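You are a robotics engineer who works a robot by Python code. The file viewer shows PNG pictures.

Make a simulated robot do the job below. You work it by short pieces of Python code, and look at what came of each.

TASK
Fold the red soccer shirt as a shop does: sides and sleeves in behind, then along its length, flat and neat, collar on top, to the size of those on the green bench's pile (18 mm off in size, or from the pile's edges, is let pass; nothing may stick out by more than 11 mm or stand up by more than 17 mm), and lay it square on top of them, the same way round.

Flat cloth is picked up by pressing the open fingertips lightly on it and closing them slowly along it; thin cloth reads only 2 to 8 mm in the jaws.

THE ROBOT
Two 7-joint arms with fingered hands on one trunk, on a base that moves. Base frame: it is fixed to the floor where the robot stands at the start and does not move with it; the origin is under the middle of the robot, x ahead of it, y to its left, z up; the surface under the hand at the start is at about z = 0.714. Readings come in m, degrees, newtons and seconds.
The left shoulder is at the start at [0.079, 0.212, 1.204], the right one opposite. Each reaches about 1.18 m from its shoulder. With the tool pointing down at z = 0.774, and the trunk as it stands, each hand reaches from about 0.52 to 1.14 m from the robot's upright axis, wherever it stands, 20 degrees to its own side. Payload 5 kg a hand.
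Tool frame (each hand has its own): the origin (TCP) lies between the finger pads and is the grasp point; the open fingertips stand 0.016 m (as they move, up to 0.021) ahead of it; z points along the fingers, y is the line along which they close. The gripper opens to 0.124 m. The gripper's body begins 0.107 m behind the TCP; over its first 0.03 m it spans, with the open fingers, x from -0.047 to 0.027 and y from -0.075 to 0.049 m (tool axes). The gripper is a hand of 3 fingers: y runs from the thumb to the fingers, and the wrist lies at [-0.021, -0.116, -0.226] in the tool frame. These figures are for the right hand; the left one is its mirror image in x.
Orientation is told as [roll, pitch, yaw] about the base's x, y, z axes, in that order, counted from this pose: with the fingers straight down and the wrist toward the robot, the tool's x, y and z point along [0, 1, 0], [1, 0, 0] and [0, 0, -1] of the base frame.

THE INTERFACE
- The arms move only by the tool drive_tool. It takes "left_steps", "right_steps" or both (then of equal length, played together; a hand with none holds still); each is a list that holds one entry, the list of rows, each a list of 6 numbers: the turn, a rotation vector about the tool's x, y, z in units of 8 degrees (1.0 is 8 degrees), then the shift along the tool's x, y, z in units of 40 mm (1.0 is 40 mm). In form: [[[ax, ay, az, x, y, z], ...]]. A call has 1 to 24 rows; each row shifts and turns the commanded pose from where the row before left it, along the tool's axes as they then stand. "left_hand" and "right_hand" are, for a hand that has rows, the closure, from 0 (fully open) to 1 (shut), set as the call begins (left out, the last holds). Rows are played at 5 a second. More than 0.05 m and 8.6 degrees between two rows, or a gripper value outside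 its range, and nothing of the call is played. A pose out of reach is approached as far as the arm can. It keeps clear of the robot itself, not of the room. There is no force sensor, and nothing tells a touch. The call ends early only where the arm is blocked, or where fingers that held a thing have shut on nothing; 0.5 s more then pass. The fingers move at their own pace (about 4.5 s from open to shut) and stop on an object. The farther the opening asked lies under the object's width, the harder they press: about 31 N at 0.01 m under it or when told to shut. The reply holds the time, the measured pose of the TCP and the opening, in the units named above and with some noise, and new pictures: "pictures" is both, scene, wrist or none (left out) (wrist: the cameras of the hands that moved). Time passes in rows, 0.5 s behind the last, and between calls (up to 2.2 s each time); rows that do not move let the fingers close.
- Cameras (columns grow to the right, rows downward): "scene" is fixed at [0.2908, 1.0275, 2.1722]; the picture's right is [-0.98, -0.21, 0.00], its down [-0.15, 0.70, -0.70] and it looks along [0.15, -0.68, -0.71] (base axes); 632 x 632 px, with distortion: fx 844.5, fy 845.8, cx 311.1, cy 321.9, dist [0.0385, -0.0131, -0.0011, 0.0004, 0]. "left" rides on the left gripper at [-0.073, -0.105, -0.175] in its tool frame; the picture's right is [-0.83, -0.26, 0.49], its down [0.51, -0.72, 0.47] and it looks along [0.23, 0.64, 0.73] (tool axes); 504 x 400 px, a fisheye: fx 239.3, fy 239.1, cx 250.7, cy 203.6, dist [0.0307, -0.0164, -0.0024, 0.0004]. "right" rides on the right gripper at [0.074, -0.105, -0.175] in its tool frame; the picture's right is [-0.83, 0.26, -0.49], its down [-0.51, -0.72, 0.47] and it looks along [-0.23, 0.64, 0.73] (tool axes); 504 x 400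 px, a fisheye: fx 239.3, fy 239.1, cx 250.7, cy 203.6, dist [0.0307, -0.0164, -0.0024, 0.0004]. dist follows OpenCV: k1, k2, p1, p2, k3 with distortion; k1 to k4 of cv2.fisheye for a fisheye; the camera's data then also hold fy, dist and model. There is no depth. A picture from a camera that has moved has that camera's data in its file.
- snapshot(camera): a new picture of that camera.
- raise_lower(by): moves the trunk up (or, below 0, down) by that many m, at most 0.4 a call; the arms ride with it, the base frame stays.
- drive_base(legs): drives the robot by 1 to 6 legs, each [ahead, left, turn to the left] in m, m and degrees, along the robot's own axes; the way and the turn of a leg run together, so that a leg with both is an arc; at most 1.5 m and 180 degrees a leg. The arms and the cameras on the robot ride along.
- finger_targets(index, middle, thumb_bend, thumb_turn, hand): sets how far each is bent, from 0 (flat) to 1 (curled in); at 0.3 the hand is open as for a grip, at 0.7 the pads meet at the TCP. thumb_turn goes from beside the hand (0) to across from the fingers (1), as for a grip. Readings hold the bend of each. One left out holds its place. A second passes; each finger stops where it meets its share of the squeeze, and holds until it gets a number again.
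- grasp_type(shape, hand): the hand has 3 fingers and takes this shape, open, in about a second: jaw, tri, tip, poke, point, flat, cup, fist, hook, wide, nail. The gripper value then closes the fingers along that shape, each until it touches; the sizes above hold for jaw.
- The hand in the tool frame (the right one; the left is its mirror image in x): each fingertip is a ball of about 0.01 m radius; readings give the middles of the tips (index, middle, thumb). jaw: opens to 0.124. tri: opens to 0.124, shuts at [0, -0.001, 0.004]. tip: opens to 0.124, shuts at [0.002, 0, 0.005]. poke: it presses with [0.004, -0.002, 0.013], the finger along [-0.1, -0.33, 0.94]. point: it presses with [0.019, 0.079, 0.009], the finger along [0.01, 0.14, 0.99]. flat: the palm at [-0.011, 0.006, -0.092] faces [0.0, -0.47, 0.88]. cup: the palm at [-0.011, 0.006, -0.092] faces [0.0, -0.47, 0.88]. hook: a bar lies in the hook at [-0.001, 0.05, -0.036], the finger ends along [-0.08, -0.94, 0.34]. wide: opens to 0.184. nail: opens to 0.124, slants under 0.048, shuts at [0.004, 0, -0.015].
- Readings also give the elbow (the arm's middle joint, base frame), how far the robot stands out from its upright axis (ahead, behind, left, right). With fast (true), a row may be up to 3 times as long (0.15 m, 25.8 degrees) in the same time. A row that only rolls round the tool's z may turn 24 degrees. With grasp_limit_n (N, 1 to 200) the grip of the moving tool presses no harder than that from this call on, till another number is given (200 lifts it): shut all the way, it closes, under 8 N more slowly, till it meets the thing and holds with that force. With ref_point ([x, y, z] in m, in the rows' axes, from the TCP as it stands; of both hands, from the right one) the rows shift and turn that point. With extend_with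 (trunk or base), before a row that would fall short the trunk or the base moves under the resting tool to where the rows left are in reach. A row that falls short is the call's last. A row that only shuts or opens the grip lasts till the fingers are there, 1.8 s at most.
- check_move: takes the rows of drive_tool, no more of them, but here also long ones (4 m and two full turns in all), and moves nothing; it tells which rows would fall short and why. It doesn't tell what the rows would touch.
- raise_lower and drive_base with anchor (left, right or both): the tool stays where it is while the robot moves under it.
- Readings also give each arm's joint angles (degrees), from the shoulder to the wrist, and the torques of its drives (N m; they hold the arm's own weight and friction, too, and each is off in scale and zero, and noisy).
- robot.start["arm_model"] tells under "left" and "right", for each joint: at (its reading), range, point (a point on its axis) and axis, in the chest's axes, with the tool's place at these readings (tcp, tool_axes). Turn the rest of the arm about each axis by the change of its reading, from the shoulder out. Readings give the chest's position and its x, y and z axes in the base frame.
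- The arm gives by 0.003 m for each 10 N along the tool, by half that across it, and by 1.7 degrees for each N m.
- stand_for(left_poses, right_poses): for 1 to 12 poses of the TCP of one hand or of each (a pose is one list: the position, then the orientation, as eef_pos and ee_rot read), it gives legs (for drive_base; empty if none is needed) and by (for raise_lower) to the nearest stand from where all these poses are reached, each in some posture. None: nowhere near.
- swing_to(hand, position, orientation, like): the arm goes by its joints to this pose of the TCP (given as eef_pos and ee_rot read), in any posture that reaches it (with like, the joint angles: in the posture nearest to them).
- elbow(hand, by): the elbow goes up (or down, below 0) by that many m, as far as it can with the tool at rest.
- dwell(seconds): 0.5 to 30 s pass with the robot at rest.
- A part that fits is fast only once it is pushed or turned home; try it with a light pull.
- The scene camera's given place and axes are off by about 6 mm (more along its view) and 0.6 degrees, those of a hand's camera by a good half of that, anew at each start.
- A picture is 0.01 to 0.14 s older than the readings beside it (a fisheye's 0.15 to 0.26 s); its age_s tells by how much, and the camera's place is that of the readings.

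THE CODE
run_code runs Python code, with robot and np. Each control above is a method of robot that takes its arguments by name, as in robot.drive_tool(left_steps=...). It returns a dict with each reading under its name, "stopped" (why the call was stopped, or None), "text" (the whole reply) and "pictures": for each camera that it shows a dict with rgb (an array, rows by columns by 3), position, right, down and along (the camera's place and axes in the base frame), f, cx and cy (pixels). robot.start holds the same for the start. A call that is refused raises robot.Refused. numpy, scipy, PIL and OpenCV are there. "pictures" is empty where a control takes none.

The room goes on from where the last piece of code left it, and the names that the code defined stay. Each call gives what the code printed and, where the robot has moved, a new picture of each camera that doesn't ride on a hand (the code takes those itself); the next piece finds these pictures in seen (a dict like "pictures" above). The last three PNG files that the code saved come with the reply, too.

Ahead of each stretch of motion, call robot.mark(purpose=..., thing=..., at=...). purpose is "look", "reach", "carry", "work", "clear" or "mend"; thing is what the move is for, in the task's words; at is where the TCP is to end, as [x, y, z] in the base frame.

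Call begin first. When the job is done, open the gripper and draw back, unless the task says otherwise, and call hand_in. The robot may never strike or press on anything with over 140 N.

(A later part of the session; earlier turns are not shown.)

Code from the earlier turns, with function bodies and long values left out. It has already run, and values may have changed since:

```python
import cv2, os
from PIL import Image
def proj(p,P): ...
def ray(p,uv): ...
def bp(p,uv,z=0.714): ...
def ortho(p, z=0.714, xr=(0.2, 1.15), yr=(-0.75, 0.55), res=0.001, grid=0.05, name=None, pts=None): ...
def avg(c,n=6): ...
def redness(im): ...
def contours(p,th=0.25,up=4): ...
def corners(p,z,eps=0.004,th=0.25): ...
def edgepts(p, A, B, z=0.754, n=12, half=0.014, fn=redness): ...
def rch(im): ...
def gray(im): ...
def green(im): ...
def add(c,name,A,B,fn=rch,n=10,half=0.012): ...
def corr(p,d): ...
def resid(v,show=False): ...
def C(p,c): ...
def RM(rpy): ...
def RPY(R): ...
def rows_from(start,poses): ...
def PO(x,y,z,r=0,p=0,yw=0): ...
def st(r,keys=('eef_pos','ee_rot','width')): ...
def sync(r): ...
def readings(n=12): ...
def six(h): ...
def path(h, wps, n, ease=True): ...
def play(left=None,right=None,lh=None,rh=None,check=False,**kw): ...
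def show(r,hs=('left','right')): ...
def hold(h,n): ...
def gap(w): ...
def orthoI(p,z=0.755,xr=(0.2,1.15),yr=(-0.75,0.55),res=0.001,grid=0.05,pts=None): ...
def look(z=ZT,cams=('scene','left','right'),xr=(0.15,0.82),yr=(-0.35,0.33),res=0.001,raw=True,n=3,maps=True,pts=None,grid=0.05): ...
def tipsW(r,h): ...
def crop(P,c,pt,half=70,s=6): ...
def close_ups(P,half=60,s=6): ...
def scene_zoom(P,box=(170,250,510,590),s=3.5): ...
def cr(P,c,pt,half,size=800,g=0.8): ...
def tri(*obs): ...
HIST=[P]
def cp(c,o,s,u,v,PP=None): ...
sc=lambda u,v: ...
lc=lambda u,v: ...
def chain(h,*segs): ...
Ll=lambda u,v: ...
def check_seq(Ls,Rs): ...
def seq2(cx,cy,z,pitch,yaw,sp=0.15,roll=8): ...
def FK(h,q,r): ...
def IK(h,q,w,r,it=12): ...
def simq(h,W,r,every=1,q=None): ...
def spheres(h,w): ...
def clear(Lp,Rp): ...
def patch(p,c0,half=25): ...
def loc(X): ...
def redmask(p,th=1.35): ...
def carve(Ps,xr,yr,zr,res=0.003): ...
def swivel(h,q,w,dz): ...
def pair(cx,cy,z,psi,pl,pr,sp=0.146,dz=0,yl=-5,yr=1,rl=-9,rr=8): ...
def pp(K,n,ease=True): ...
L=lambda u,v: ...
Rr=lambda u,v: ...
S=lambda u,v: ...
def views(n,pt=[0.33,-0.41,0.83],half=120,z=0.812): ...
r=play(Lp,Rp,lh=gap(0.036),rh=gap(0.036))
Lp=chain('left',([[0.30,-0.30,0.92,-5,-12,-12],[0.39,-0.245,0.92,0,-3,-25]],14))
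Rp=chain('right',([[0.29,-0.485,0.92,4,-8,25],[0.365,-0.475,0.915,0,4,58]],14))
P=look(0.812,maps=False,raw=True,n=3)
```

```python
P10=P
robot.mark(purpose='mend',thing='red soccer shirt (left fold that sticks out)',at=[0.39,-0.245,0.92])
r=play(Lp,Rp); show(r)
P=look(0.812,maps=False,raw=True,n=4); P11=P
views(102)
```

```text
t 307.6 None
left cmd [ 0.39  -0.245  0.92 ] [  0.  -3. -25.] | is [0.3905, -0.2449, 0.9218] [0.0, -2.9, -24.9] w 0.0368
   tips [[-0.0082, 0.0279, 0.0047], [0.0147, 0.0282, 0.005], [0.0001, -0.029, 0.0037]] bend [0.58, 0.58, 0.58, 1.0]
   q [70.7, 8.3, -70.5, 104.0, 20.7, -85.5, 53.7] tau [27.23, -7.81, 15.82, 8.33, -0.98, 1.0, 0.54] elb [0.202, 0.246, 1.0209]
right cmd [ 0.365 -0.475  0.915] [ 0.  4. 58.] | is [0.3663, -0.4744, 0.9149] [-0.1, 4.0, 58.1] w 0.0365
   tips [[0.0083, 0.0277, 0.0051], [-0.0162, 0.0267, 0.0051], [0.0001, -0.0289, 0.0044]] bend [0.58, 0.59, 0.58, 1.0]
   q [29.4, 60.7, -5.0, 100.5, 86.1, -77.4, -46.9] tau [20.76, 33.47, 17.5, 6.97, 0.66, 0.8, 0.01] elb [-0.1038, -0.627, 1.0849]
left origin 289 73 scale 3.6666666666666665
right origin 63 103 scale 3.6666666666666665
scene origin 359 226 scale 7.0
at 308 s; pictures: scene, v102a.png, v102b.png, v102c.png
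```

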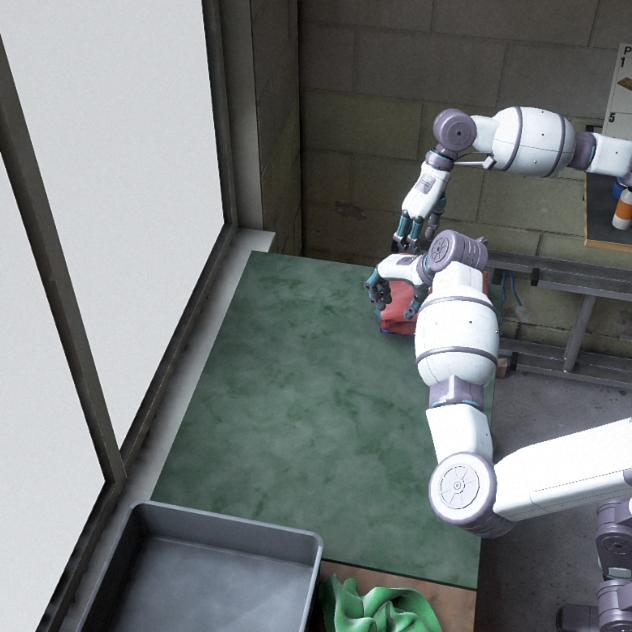

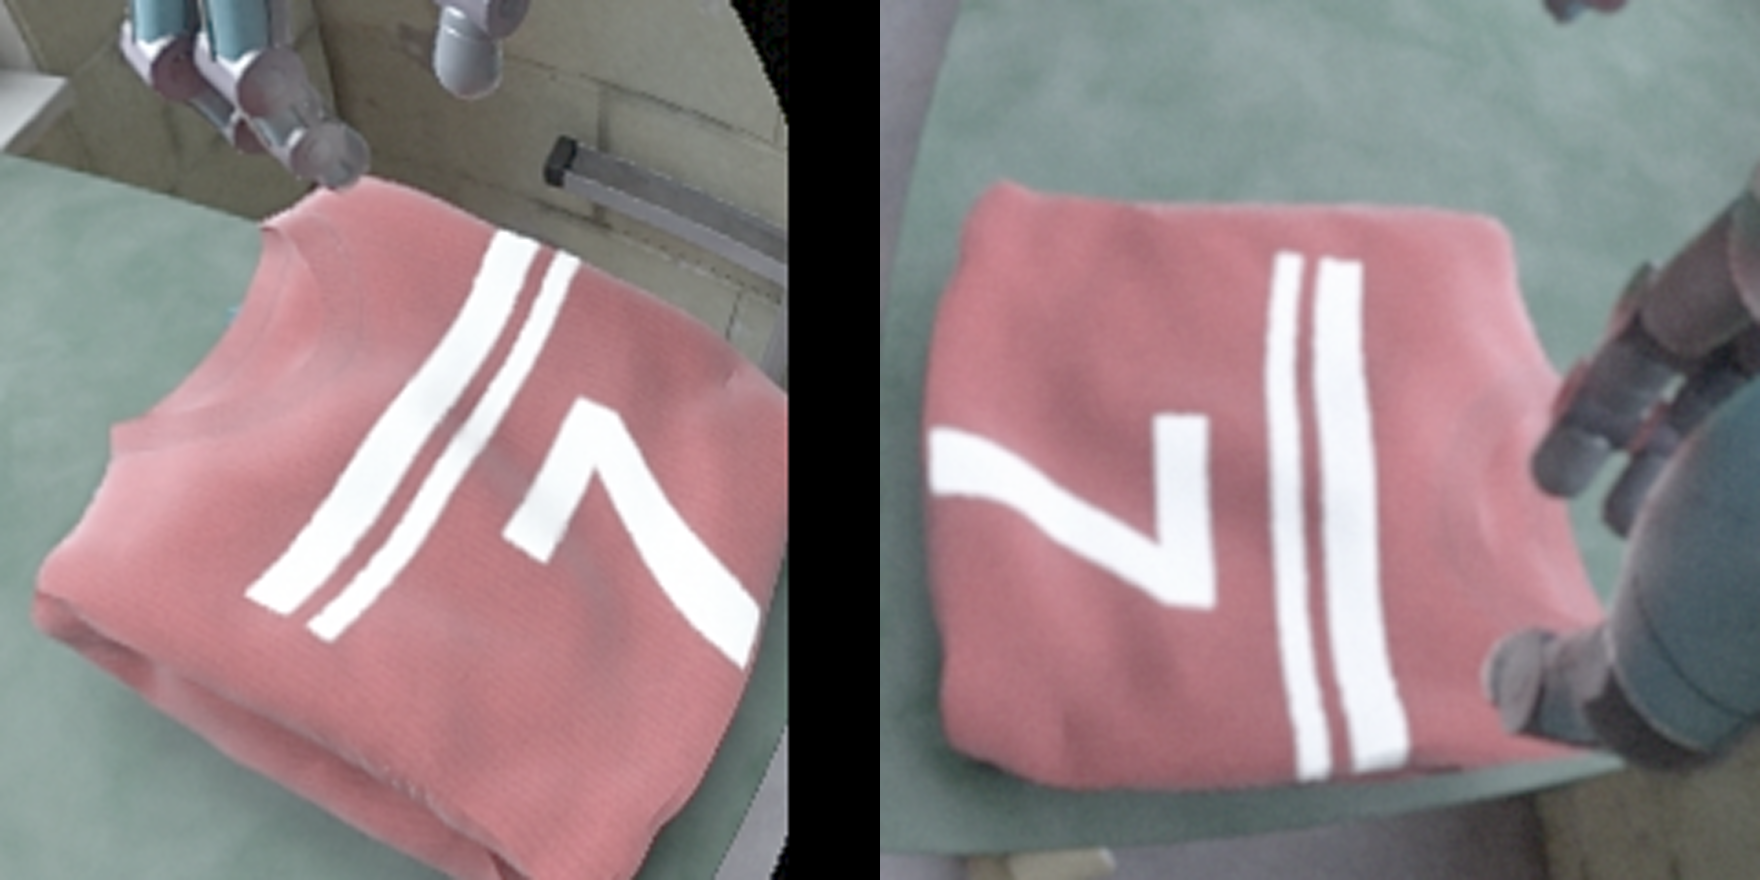

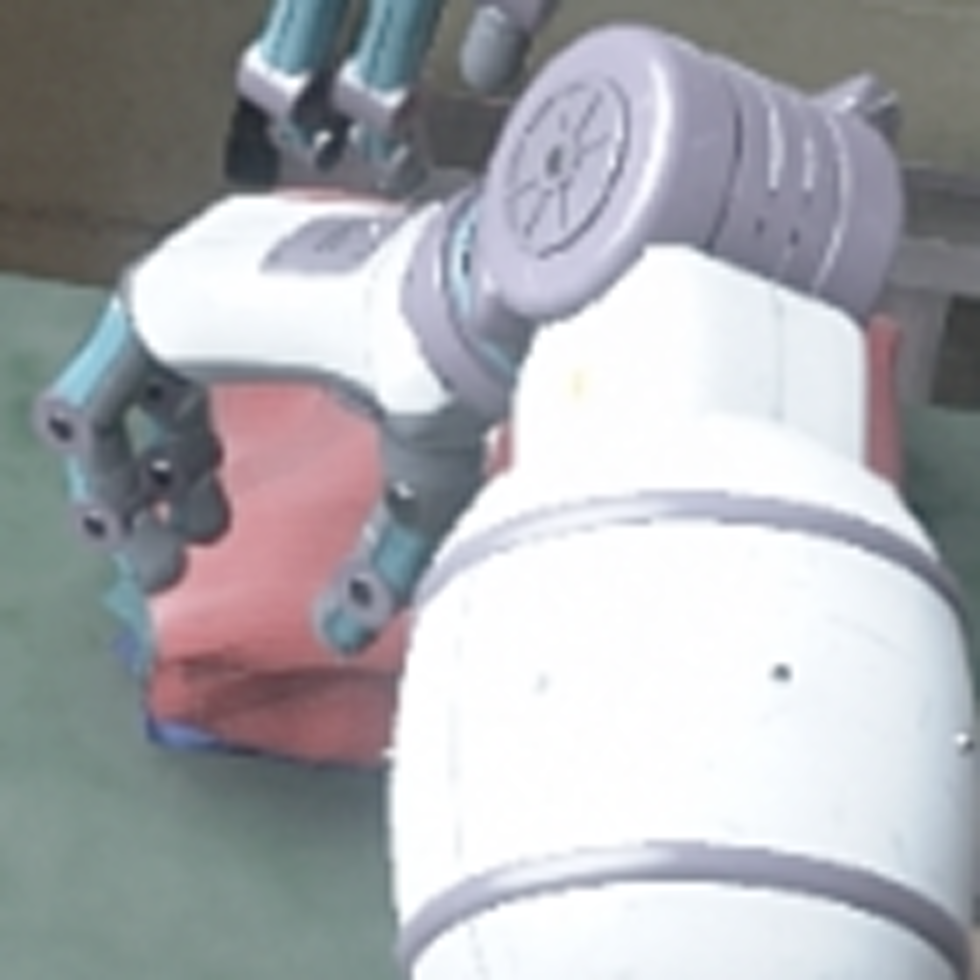

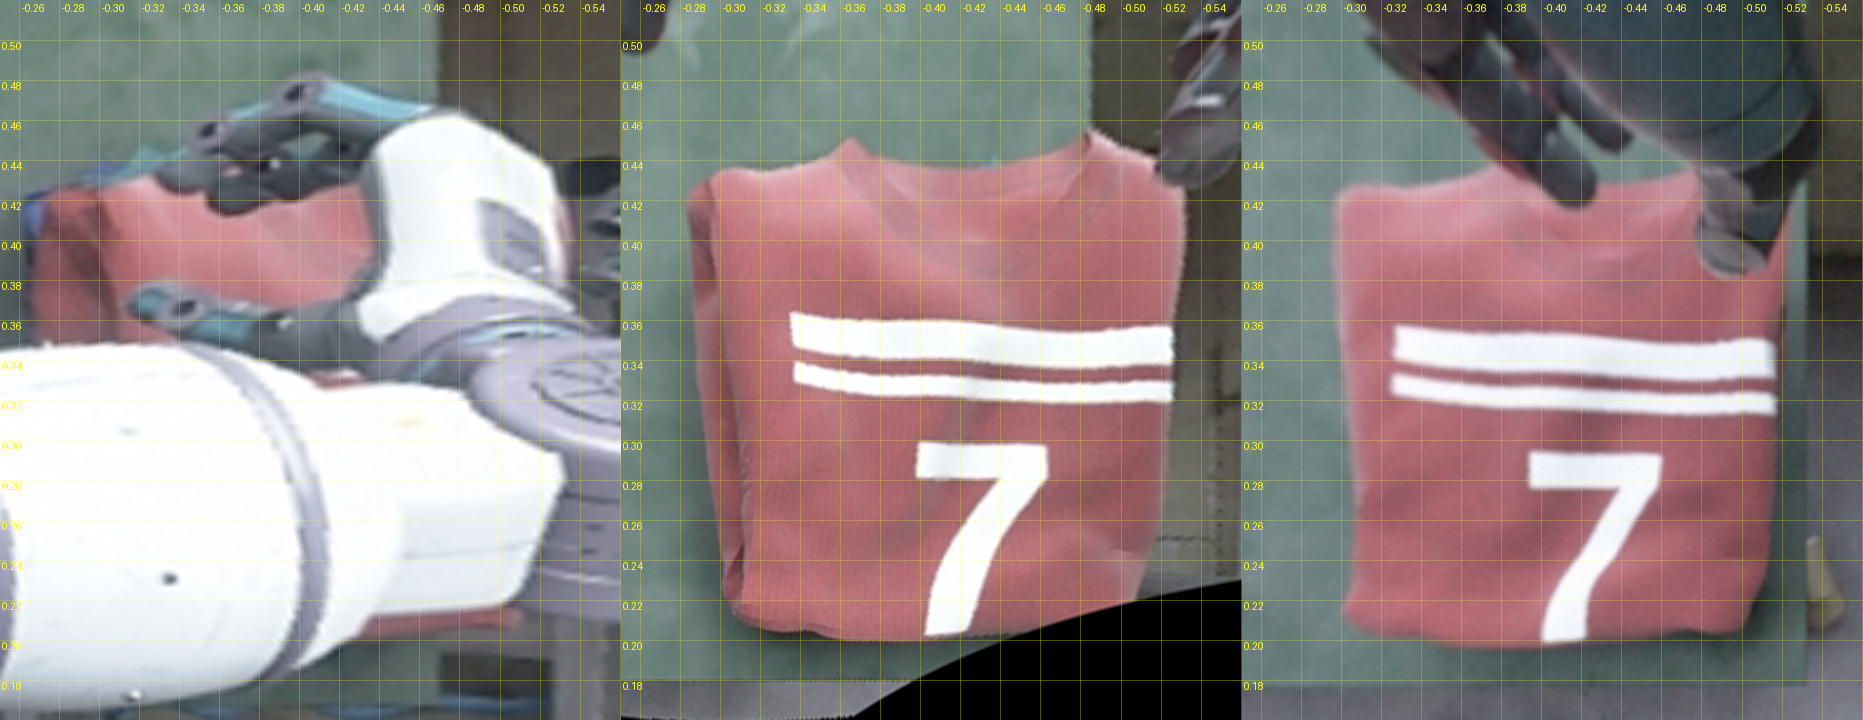

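```python
import os,time,glob
for c in ('left','right'): print(c,P11[c]['position'].round(4))
fs=sorted(glob.glob('*.png'),key=os.path.getmtime)
print(len(fs)); print([ (f,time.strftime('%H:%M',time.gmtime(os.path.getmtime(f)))) for f in fs][-140:])
print(type(HIST),len(HIST))
try:
    print([ (k if not isinstance(k,dict) else list(k.keys())) for k in (HIST if isinstance(HIST,list) else HIST.keys())][:5])
except Exception as e: print(e)
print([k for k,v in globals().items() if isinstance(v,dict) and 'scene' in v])
```

```text
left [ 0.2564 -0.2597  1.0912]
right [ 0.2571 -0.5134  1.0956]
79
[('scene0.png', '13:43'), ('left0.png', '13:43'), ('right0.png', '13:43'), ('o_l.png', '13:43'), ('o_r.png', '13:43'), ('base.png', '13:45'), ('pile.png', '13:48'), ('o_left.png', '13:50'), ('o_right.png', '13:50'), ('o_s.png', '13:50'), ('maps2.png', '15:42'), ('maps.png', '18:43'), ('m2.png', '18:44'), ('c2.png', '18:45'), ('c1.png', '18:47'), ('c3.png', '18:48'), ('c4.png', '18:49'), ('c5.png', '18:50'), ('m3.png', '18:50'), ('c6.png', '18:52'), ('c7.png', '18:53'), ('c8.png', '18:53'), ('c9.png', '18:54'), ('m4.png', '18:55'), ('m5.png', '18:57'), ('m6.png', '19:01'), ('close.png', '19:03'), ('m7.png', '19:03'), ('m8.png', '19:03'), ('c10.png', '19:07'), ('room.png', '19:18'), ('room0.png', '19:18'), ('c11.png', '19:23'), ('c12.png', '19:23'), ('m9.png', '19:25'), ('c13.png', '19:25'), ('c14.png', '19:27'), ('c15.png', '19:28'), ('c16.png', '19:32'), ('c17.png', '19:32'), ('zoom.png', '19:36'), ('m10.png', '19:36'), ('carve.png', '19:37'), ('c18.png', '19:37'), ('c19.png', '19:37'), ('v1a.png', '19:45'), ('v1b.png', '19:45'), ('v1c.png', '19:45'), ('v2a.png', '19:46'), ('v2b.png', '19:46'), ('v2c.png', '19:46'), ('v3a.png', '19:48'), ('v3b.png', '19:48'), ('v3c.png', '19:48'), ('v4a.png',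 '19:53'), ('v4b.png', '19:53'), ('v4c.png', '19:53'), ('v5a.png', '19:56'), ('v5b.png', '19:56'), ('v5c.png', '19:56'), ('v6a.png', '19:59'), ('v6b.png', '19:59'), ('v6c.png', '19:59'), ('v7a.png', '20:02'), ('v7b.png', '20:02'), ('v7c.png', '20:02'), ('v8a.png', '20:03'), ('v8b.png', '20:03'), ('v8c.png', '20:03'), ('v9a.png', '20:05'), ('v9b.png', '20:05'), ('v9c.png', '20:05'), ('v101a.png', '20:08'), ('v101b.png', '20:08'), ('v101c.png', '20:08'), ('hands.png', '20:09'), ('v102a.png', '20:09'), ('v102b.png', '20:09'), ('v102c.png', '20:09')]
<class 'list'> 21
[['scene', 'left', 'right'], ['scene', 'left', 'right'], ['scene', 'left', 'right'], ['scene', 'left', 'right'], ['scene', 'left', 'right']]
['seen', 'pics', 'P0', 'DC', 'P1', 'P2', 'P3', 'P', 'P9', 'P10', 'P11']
at 308 s; pictures: none, as the robot has not moved
```

View /workdir/runs/start0/m7.png

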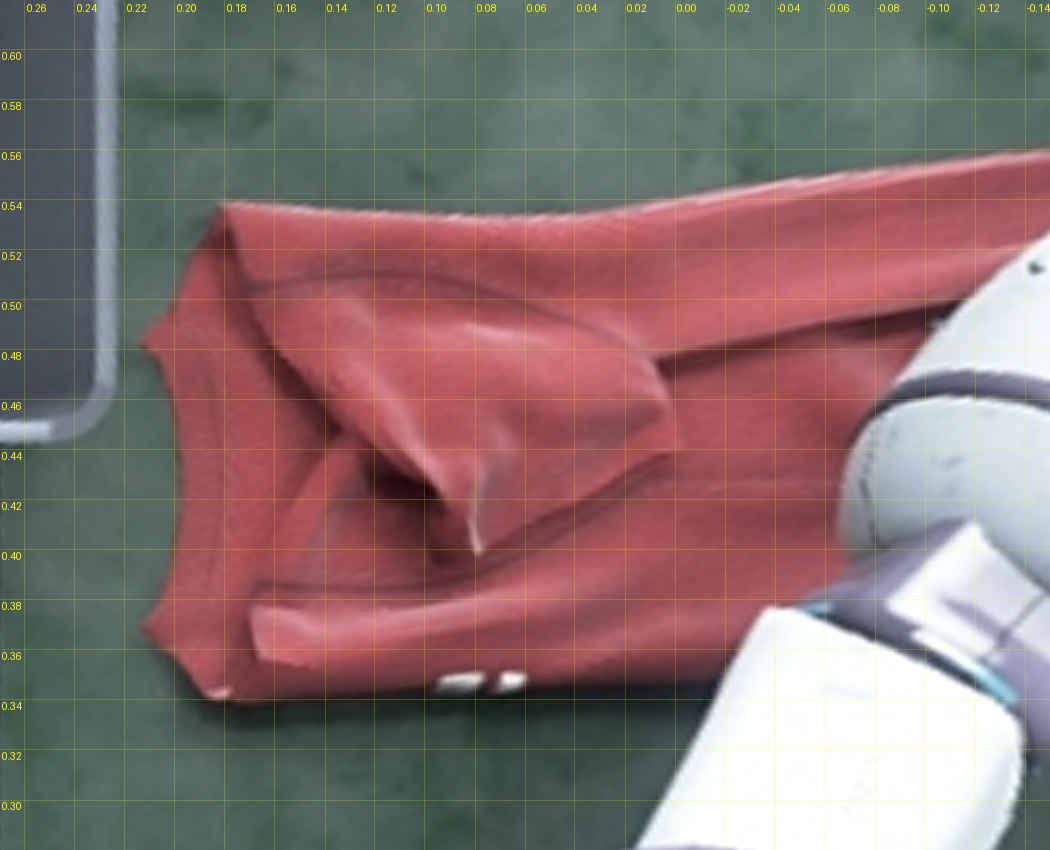

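View /workdir/runs/start0/m9.png

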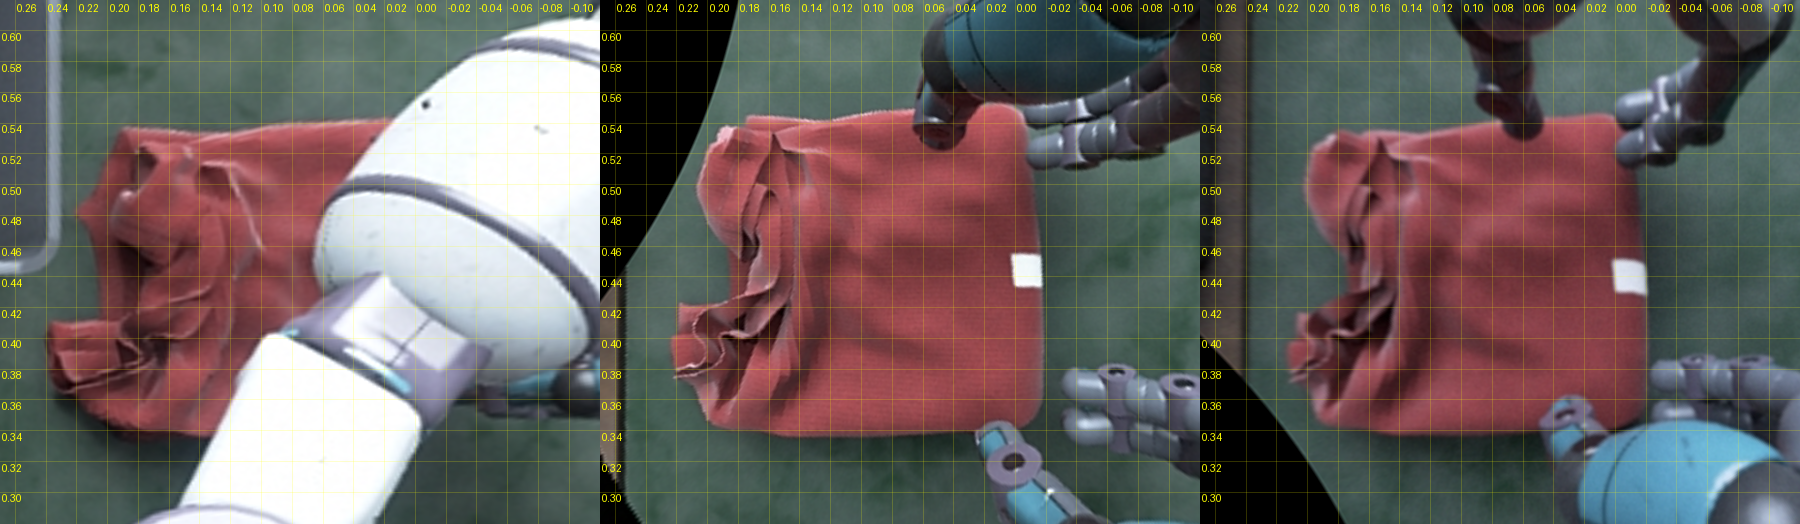

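View /workdir/runs/start0/m10.png

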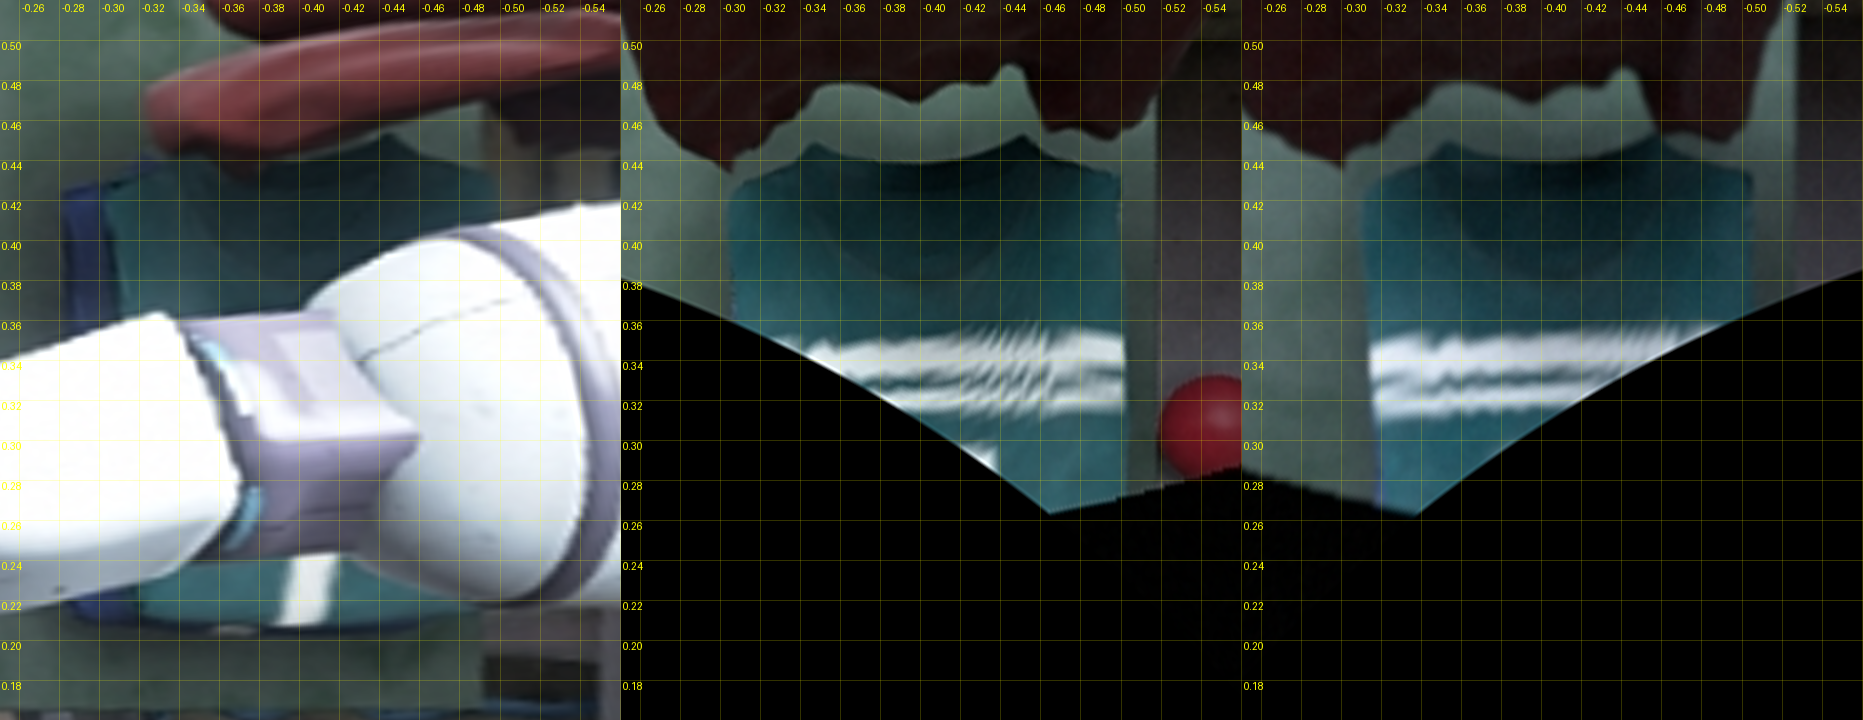

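View /workdir/runs/start0/maps.png

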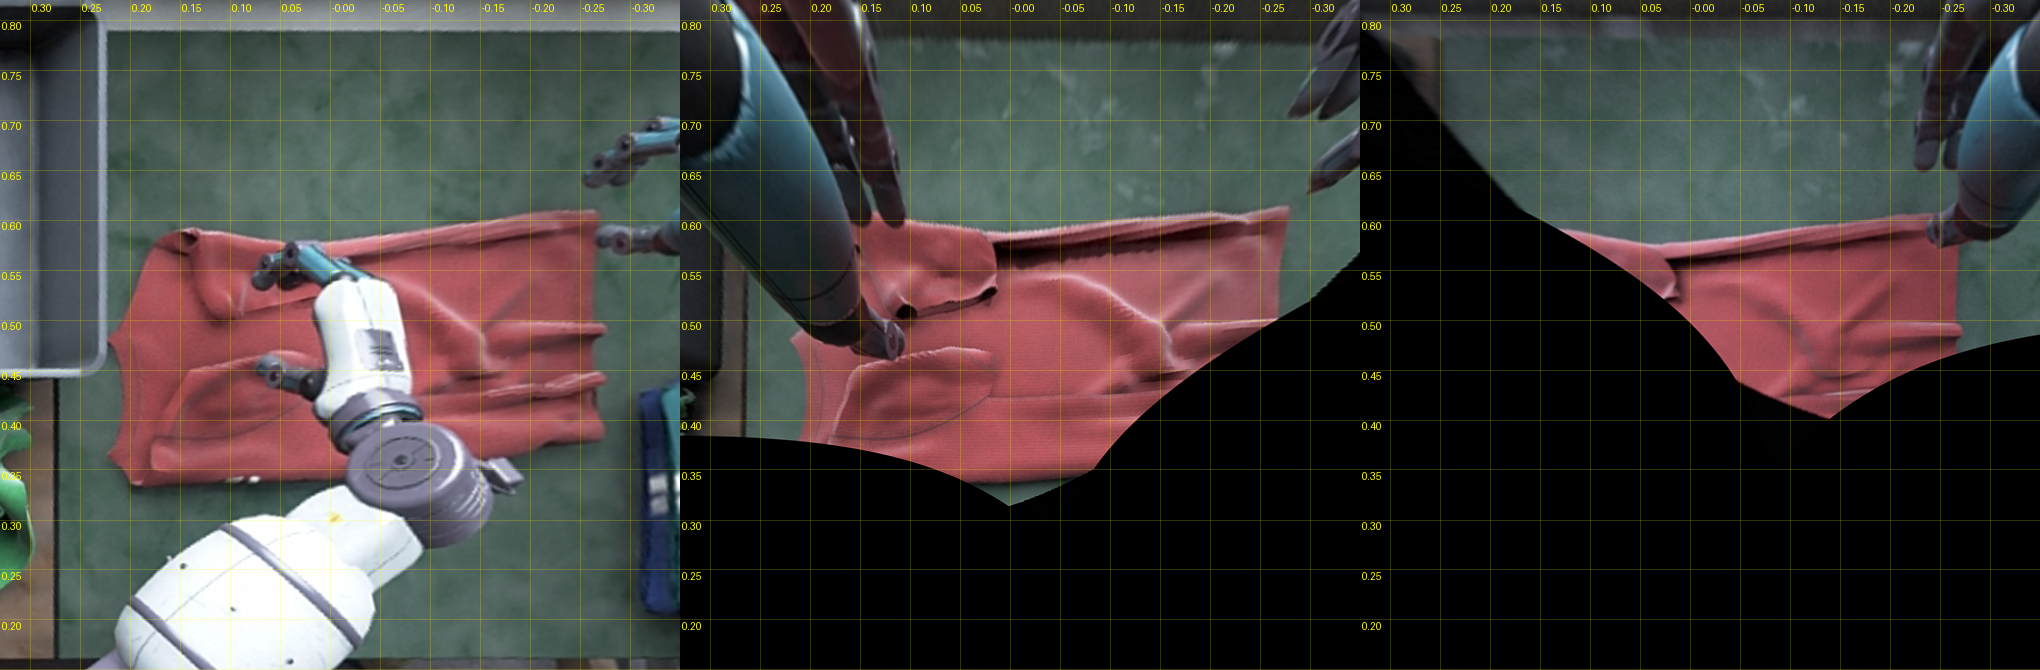

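```python
am=robot.start['arm_model']
for h in ('left','right'):
    try: print(h,[j['range'] for j in am[h]['joints']])
    except Exception as e: print(h,am[h].keys())
from scipy.ndimage import map_coordinates
def white(p):
    a=p['rgb'].astype(float); return a[...,1]/(a[...,0]+1e-3)*(a[...,1]>140)
def stripe_x(p,y,z,xr=(0.30,0.40)):
    xs=np.arange(xr[0],xr[1],0.0005); uv=proj(p,np.stack([xs,np.full_like(xs,y),np.full_like(xs,z)],-1))
    g=map_coordinates(p['rgb'][...,1].astype(float),[uv[:,1],uv[:,0]],order=1)
    lo,hi=np.percentile(g,20),g.max(); m=g>(lo+hi)/2
    if hi-lo<50: return np.nan
    return xs[m].max()
for y in np.arange(-0.34,-0.511,-0.015):
    out=[]
    for a,b in ((P10['right'],P11['right']),(P10['left'],P11['left'])):
        zs=np.arange(0.80,0.845,0.0005); d=np.array([stripe_x(a,y,z)-stripe_x(b,y,z) for z in zs])
        out.append(round(zs[np.nanargmin(np.abs(d))],4) if np.isfinite(d).any() else None)
    print(round(y,3),out)
print({c:P10[c]['position'].round(3) for c in P10})
```

```text
left dict_keys(['at', 'range', 'point', 'axis', 'slides', 'tcp', 'tool_axes'])
right dict_keys(['at', 'range', 'point', 'axis', 'slides', 'tcp', 'tool_axes'])
-0.34 [np.float64(0.8225), np.float64(0.8245)]
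-0.355 [np.float64(0.8205), np.float64(0.8255)]
-0.37 [np.float64(0.82), np.float64(0.8245)]
-0.385 [np.float64(0.826), np.float64(0.828)]
-0.4 [np.float64(0.8275), np.float64(0.833)]
-0.415 [np.float64(0.826), np.float64(0.827)]
-0.43 [np.float64(0.8245), np.float64(0.8255)]
-0.445 [np.float64(0.8205), np.float64(0.821)]
-0.46 [np.float64(0.819), np.float64(0.82)]
-0.475 [np.float64(0.8195), np.float64(0.8205)]
-0.49 [np.float64(0.8), np.float64(0.825)]
-0.505 [np.float64(0.8035), np.float64(0.8325)]
{'scene': array([0.291, 1.022, 2.165]), 'left': array([ 0.037, -0.371,  1.027]), 'right': array([ 0.054, -0.45 ,  1.034])}
at 308 s; pictures: none, as the robot has not moved
```

```python
print(am['left']['range'],am['right']['range'])
def byT(T,g,pitch,yaw=-88,roll=0):
    R=RM([roll,pitch,yaw]); return np.r_[np.array(T)-R@np.array([0,-(g/2+0.0105),0.004]),roll,pitch,yaw]
def TF(w,g):
    R=RM(w[3:]); return (w[:3]+R@np.array([0,-(g/2+0.0105),0.004])).round(4),(w[:3]+R@np.array([0.003,(g/2+0.0098),0.005])).round(4)
A=byT([0.365,-0.274,0.813],0.072,-14); print(A.round(4),TF(A,0.072))
B=byT([0.367,-0.32,0.814],0.032,-20); print(B.round(4),TF(B,0.032))
Cc=byT([0.368,-0.357,0.814],0.0,-28); print(Cc.round(4),TF(Cc,0.0))
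Lp=path('left',[[0.375,-0.285,0.895,0,-9,-62],[A[0],A[1]+0.001,A[2]+0.03,0,-13,-84],A],16)
Rp=np.vstack([path('right',[[0.47,-0.485,0.935,0,4,58]],10),np.tile([0.47,-0.485,0.935,0,4,58],(6,1))])
print(clear(Lp,Rp)); print(clear([B,Cc],Rp[-2:]))
q=simq('left',list(Lp)+[B,Cc],r,3); q=simq('right',Rp,r,5)
play(Lp,Rp,check=True)
```

```text
[[-66.0, 170.0], [-23.0, 147.0], [-147.0, 147.0], [2.0, 144.0], [-164.0, 164.0], [-115.0, 115.0], [-172.0, 172.0]] [[-66.0, 170.0], [-23.0, 147.0], [-147.0, 147.0], [2.0, 144.0], [-164.0, 164.0], [-115.0, 115.0], [-172.0, 172.0]]
[  0.3665  -0.3181   0.8281   0.     -14.     -88.    ] (array([ 0.365, -0.274,  0.813]), array([ 0.3711, -0.3636,  0.8344]))
[  0.3678  -0.3435   0.8268   0.     -20.     -88.    ] (array([ 0.367, -0.32 ,  0.814]), array([ 0.3717, -0.3694,  0.8309]))
[  0.3683  -0.3644   0.8225   0.     -28.     -88.    ] (array([ 0.368, -0.357,  0.814]), array([ 0.3716, -0.3753,  0.8226]))
[np.float64(0.097), np.float64(0.091), np.float64(0.084), np.float64(0.078), np.float64(0.075), np.float64(0.074), np.float64(0.076), np.float64(0.081), np.float64(0.086), np.float64(0.092), np.float64(0.093), np.float64(0.096), np.float64(0.1), np.float64(0.105), np.float64(0.11), np.float64(0.114)]
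[np.float64(0.102), np.float64(0.096)]
left [  0.389  -0.247   0.92    0.     -3.353 -27.344] q [ 71.   9. -71. 104.  21. -84.  52.] e 0.0 elb [0.2  0.25 1.02] wr [ 0.28 -0.17  1.14]
left [  0.385  -0.257   0.916   0.     -4.992 -37.885] q [ 71.  10. -72. 104.  26. -76.  44.] e 0.0 elb [0.2  0.26 1.03] wr [ 0.29 -0.16  1.13]
left [  0.379  -0.273   0.904   0.     -7.351 -52.3  ] q [ 73.  12. -74. 102.  34. -64.  31.] e 0.0 elb [0.21 0.28 1.03] wr [ 0.31 -0.15  1.11]
left [  0.372  -0.294   0.889   0.    -10.032 -68.041] q [ 75.  13. -76.  97.  47. -52.  13.] e 0.0 elb [0.22 0.28 1.05] wr [ 0.33 -0.14  1.09]
left [  0.367  -0.316   0.865   0.    -12.503 -81.664] q [ 76.  11. -79.  90.  64. -44.  -9.] e 0.0 elb [0.22 0.27 1.05] wr [ 0.36 -0.15  1.06]
left [  0.367  -0.318   0.828   0.    -14.    -88.   ] q [ 75.  10. -80.  85.  74. -41. -25.] e 0.0 elb [0.22 0.26 1.04] wr [ 0.38 -0.15  1.02]
left [  0.368  -0.364   0.822   0.    -28.    -88.   ] q [ 68.   8. -75.  80.  86. -32. -43.] e 0.0 elb [0.18 0.24 1.  ] wr [ 0.38 -0.16  0.97]
right [ 0.372 -0.476  0.916  0.     4.    58.   ] q [ 31.  60.  -6. 100.  86. -78. -47.] e 0.0 elb [-0.1  -0.63  1.08] wr [ 0.34 -0.57  1.15]
right [ 0.431 -0.481  0.928  0.     4.    58.   ] q [ 43.  56. -12.  91.  83. -82. -49.] e 0.0 elb [-0.04 -0.6   1.07] wr [ 0.4  -0.58  1.16]
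right [ 0.47  -0.485  0.935  0.     4.    58.   ] q [ 50.  53. -15.  84.  81. -84. -51.] e 0.0 elb [ 0.   -0.59  1.07] wr [ 0.44 -0.58  1.17]
right [ 0.47  -0.485  0.935  0.     4.    58.   ] q [ 50.  53. -15.  84.  81. -84. -51.] e 0.0 elb [ 0.   -0.59  1.07] wr [ 0.44 -0.58  1.17]
left_steps max step 0.014 5.4
right_steps max step 0.014 0.0
['every row is in reach']
at 308 s; pictures: scene
```

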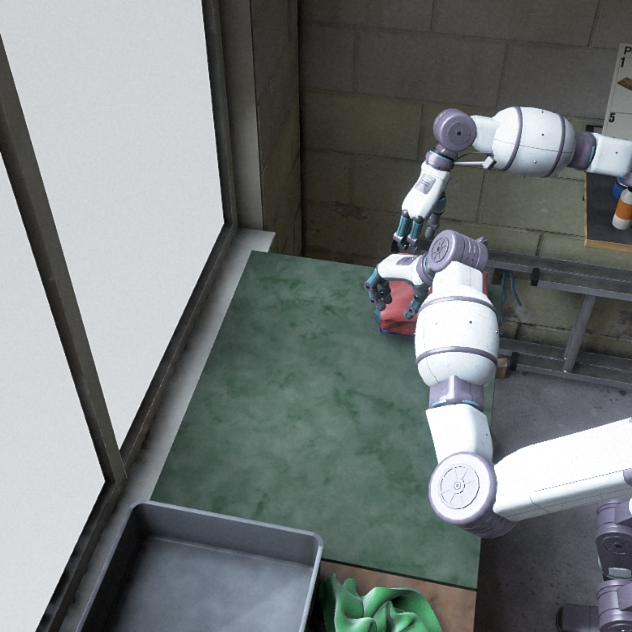

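```python
robot.mark(purpose='mend',thing='red soccer shirt (tuck in the left side)',at=list(A[:3].round(3)))
r=play(Lp,Rp,lh=gap(0.072)); show(r); print(tipsW(r,'left').round(4))
P=look(0.812,maps=False,raw=False,n=4); P12=P
views(103,pt=[0.34,-0.37,0.82],half=120)
```

```text
t 311.3 None
left cmd [ 0.3665 -0.3181  0.8281] [  0. -14. -88.] | is [0.3667, -0.3189, 0.8305] [0.2, -14.0, -87.9] w 0.071
   tips [[-0.0093, 0.0452, 0.0047], [0.016, 0.0454, 0.0049], [0.0003, -0.0471, 0.0035]] bend [0.47, 0.47, 0.47, 1.0]
   q [75.5, 10.2, -80.9, 85.2, 74.5, -40.7, -23.9] tau [29.5, -5.5, 17.59, 5.94, 0.22, 1.55, 0.53] elb [0.2209, 0.2608, 1.0479]
right cmd [ 0.47  -0.485  0.935] [ 0.  4. 58.] | is [0.4713, -0.4848, 0.9352] [0.0, 4.0, 58.0] w 0.0365
   tips [[0.0083, 0.0277, 0.0051], [-0.0162, 0.0267, 0.0051], [0.0001, -0.0289, 0.0044]] bend [0.58, 0.59, 0.58, 1.0]
   q [50.6, 52.7, -15.5, 84.2, 81.4, -84.4, -51.2] tau [29.34, 26.05, 15.4, 8.25, 0.8, 0.87, 0.05] elb [0.004, -0.5872, 1.0742]
[[ 0.3591 -0.3642  0.8368]
 [ 0.3844 -0.3635  0.8368]
 [ 0.3654 -0.2741  0.8157]]
left origin 152 84 scale 3.6666666666666665
right origin -13 75 scale 3.6666666666666665
scene origin 359 226 scale 7.0
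at 311 s; pictures: scene, v103a.png, v103b.png, v103c.png
```

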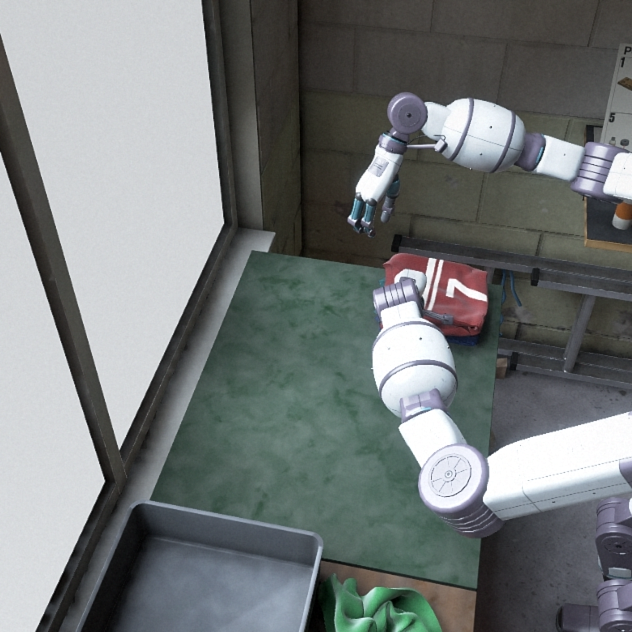

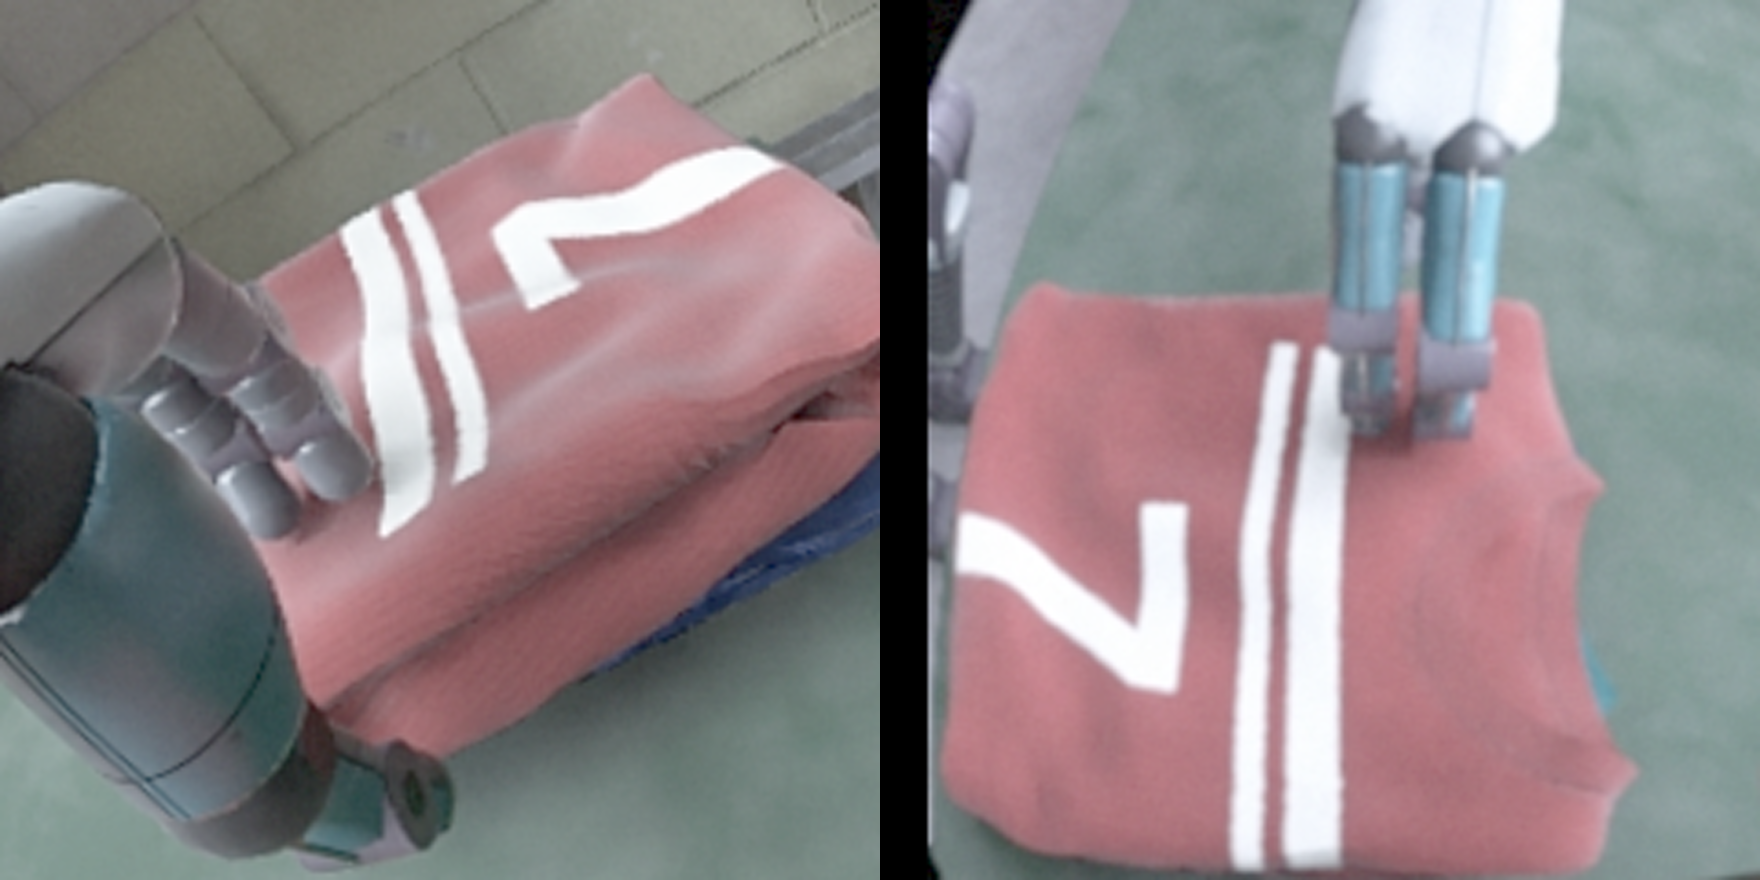

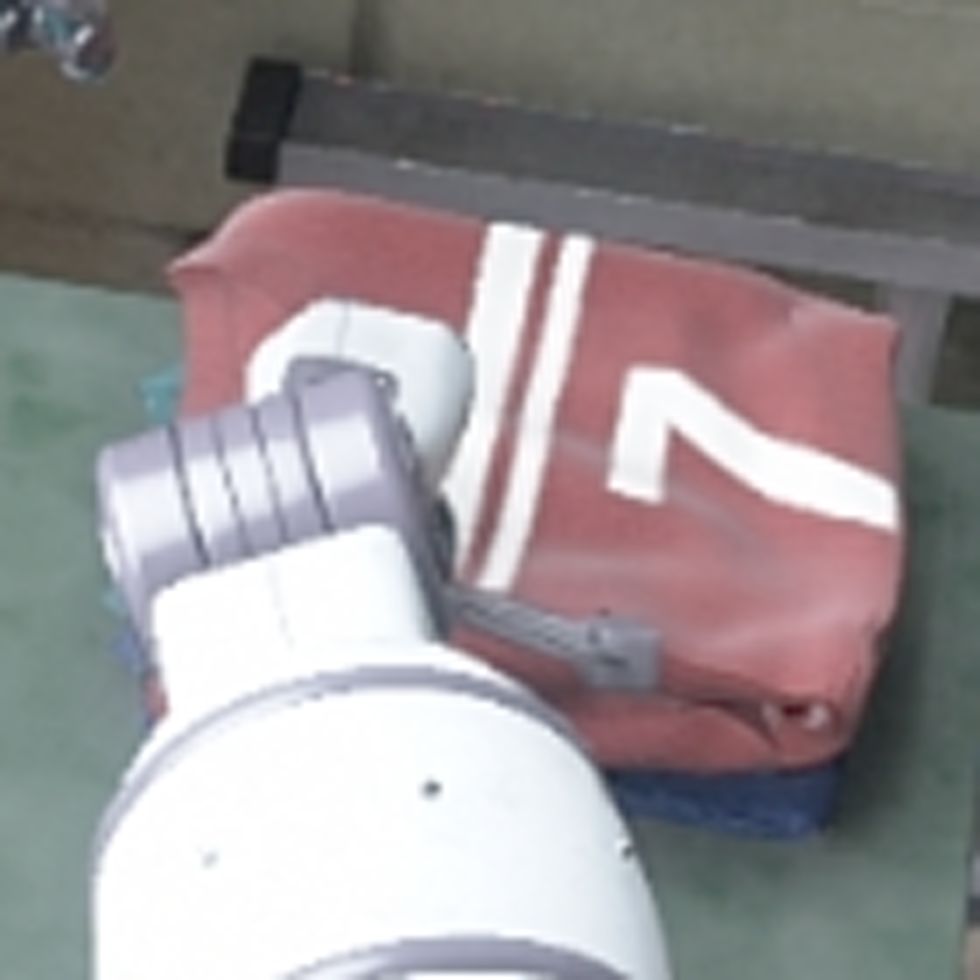

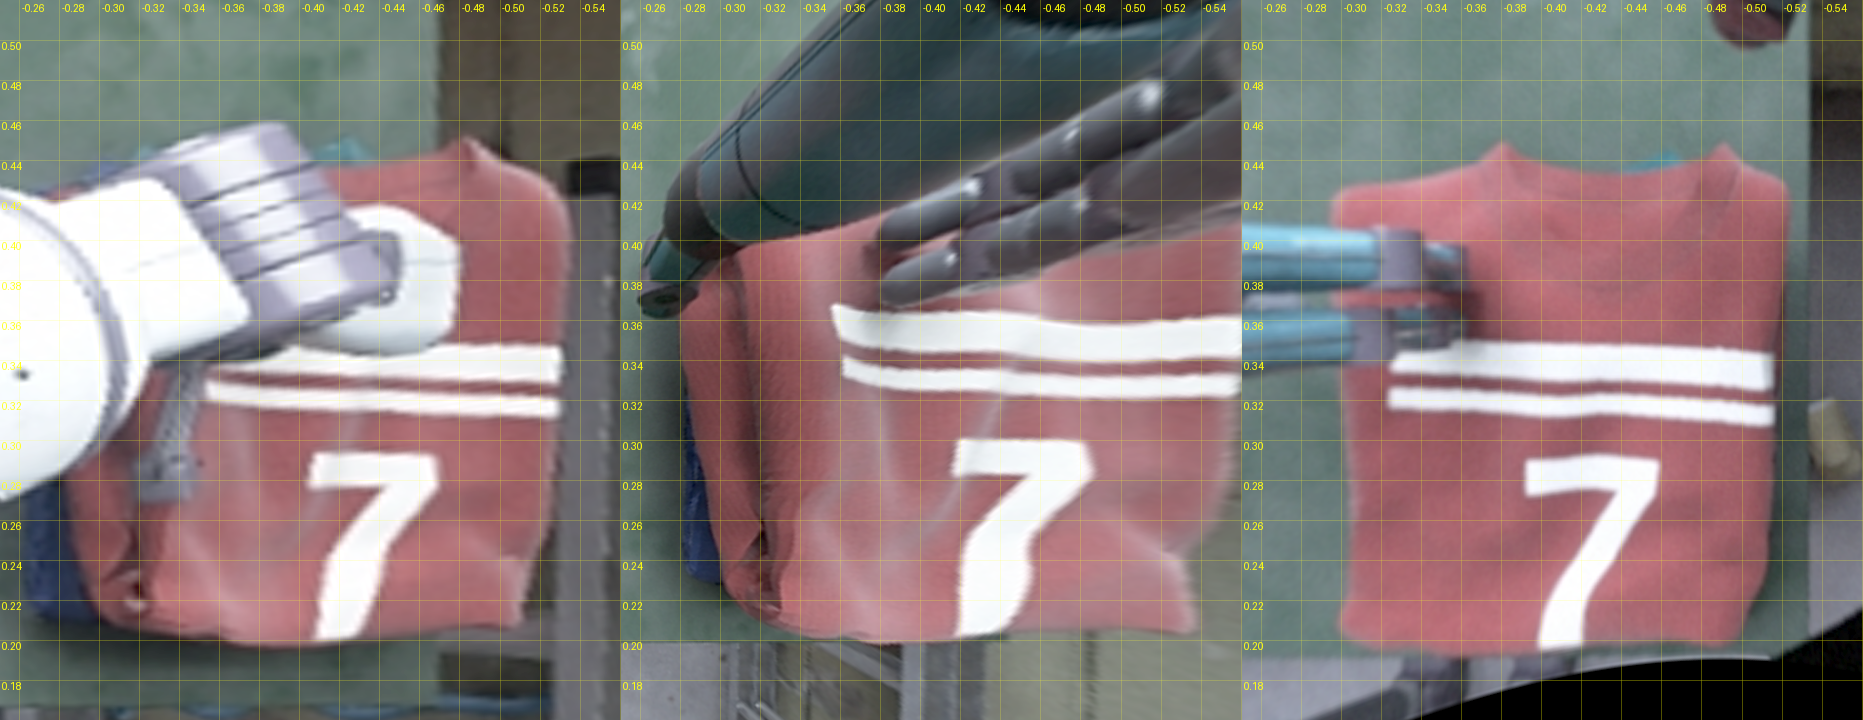

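```python
for c in ('left','right'): print(c,P12[c]['position'].round(4))
# features of the print: corners, refined in each view
def corner(p,X,z):
    uv=proj(p,np.array([X[0],X[1],z])).astype(np.float32).reshape(1,1,2)
    g=cv2.GaussianBlur(p['rgb'][...,1].astype(np.float32),(0,0),0.6)
    return cv2.cornerSubPix(g,uv.copy(),(3,3),(-1,-1),(3,40,0.01)).ravel()
def m2(px,py,k): return (0.52-py*0.0005,-0.25-(px-621*k)*0.0005)
F={'7tl':{'11l':m2(920,442,1),'11r':m2(1529,451,2),'12l':m2(959,438,1),'12r':m2(1525,461,2),'s':m2(313,454,0)},
   '7tr':{'11l':m2(1046,445,1),'11r':m2(1662,454,2),'12l':m2(1087,441,1),'12r':m2(1659,460,2),'s':m2(437,457,0)},
   '7bl':{'11l':m2(916,478,1),'11r':m2(1530,488,2),'12l':m2(952,476,1),'12r':m2(1526,496,2),'s':m2(309,489,0)},
   's2b':{'11l':m2(794,382,1),'11r':m2(1392,394,2),'12l':m2(842,376,1),'12r':m2(1388,406,2),'s':m2(205,399,0)},
   's2t':{'11l':m2(794,362,1),'11r':m2(1394,373,2),'12l':m2(842,355,1),'12r':m2(1388,387,2),'s':m2(203,379,0)}}
V={'11l':P11['left'],'11r':P11['right'],'12l':P12['left'],'12r':P12['right'],'s':P10['scene']}
for n,f in F.items():
    uv={k:proj(V[k],np.array([*f[k],0.812])) for k in f}
    X,e=tri(*[(V[k],uv[k]) for k in ('11l','11r','s')]); X2,e2=tri(*[(V[k],uv[k]) for k in ('11l','11r','12l','12r','s')])
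    print(n,X.round(4),e,'| all',X2.round(4),e2,'| 12l at that z',(bp(V['12l'],uv['12l'],X[2])[0]-X).round(4),'12r',(bp(V['12r'],uv['12r'],X[2])[0]-X).round(4))
im=cr(P12,'left',[0.36,-0.30,0.812],70,980,0.55)
Image.fromarray(im).save('w1.png')
```

```text
left [ 0.2909 -0.1748  0.9742]
right [ 0.3623 -0.5242  1.1162]
7tl [ 0.2947 -0.3964  0.8207] [2.6, 1.2, 0.8] | all [ 0.2952 -0.3964  0.8237] [2.7, 2.3, 5.1, 2.1, 1.2] | 12l at that z [ 0.0058 -0.0095  0.    ] 12r [-0.0031  0.0011  0.    ]
7tr [ 0.2935 -0.4604  0.8178] [2.6, 1.2, 1.0] | all [ 0.2942 -0.46    0.821 ] [2.9, 2.4, 4.1, 1.6, 1.2] | 12l at that z [ 0.0057 -0.0116  0.    ] 12r [-0.0021  0.0006  0.    ]
7bl [ 0.2772 -0.396   0.8187] [2.9, 1.5, 0.9] | all [ 0.2778 -0.3961  0.8217] [3.3, 2.5, 5.0, 2.1, 1.1] | 12l at that z [ 0.0052 -0.0096  0.    ] 12r [-0.0032  0.0011  0.    ]
s2b [ 0.3214 -0.334   0.8285] [3.4, 1.9, 0.8] | all [ 0.3219 -0.3346  0.8307] [3.5, 2.8, 6.1, 1.6, 0.9] | 12l at that z [ 0.0064 -0.0076  0.    ] 12r [-0.002   0.0002  0.    ]
s2t [ 0.3314 -0.3342  0.8274] [3.1, 1.7, 0.8] | all [ 0.3314 -0.3347  0.8303] [3.4, 2.7, 5.9, 2.0, 0.9] | 12l at that z [ 0.0063 -0.0086  0.    ] 12r [-0.0031  0.0011  0.    ]
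left origin 200 199 scale 7.0
at 311 s; pictures: w1.png
```

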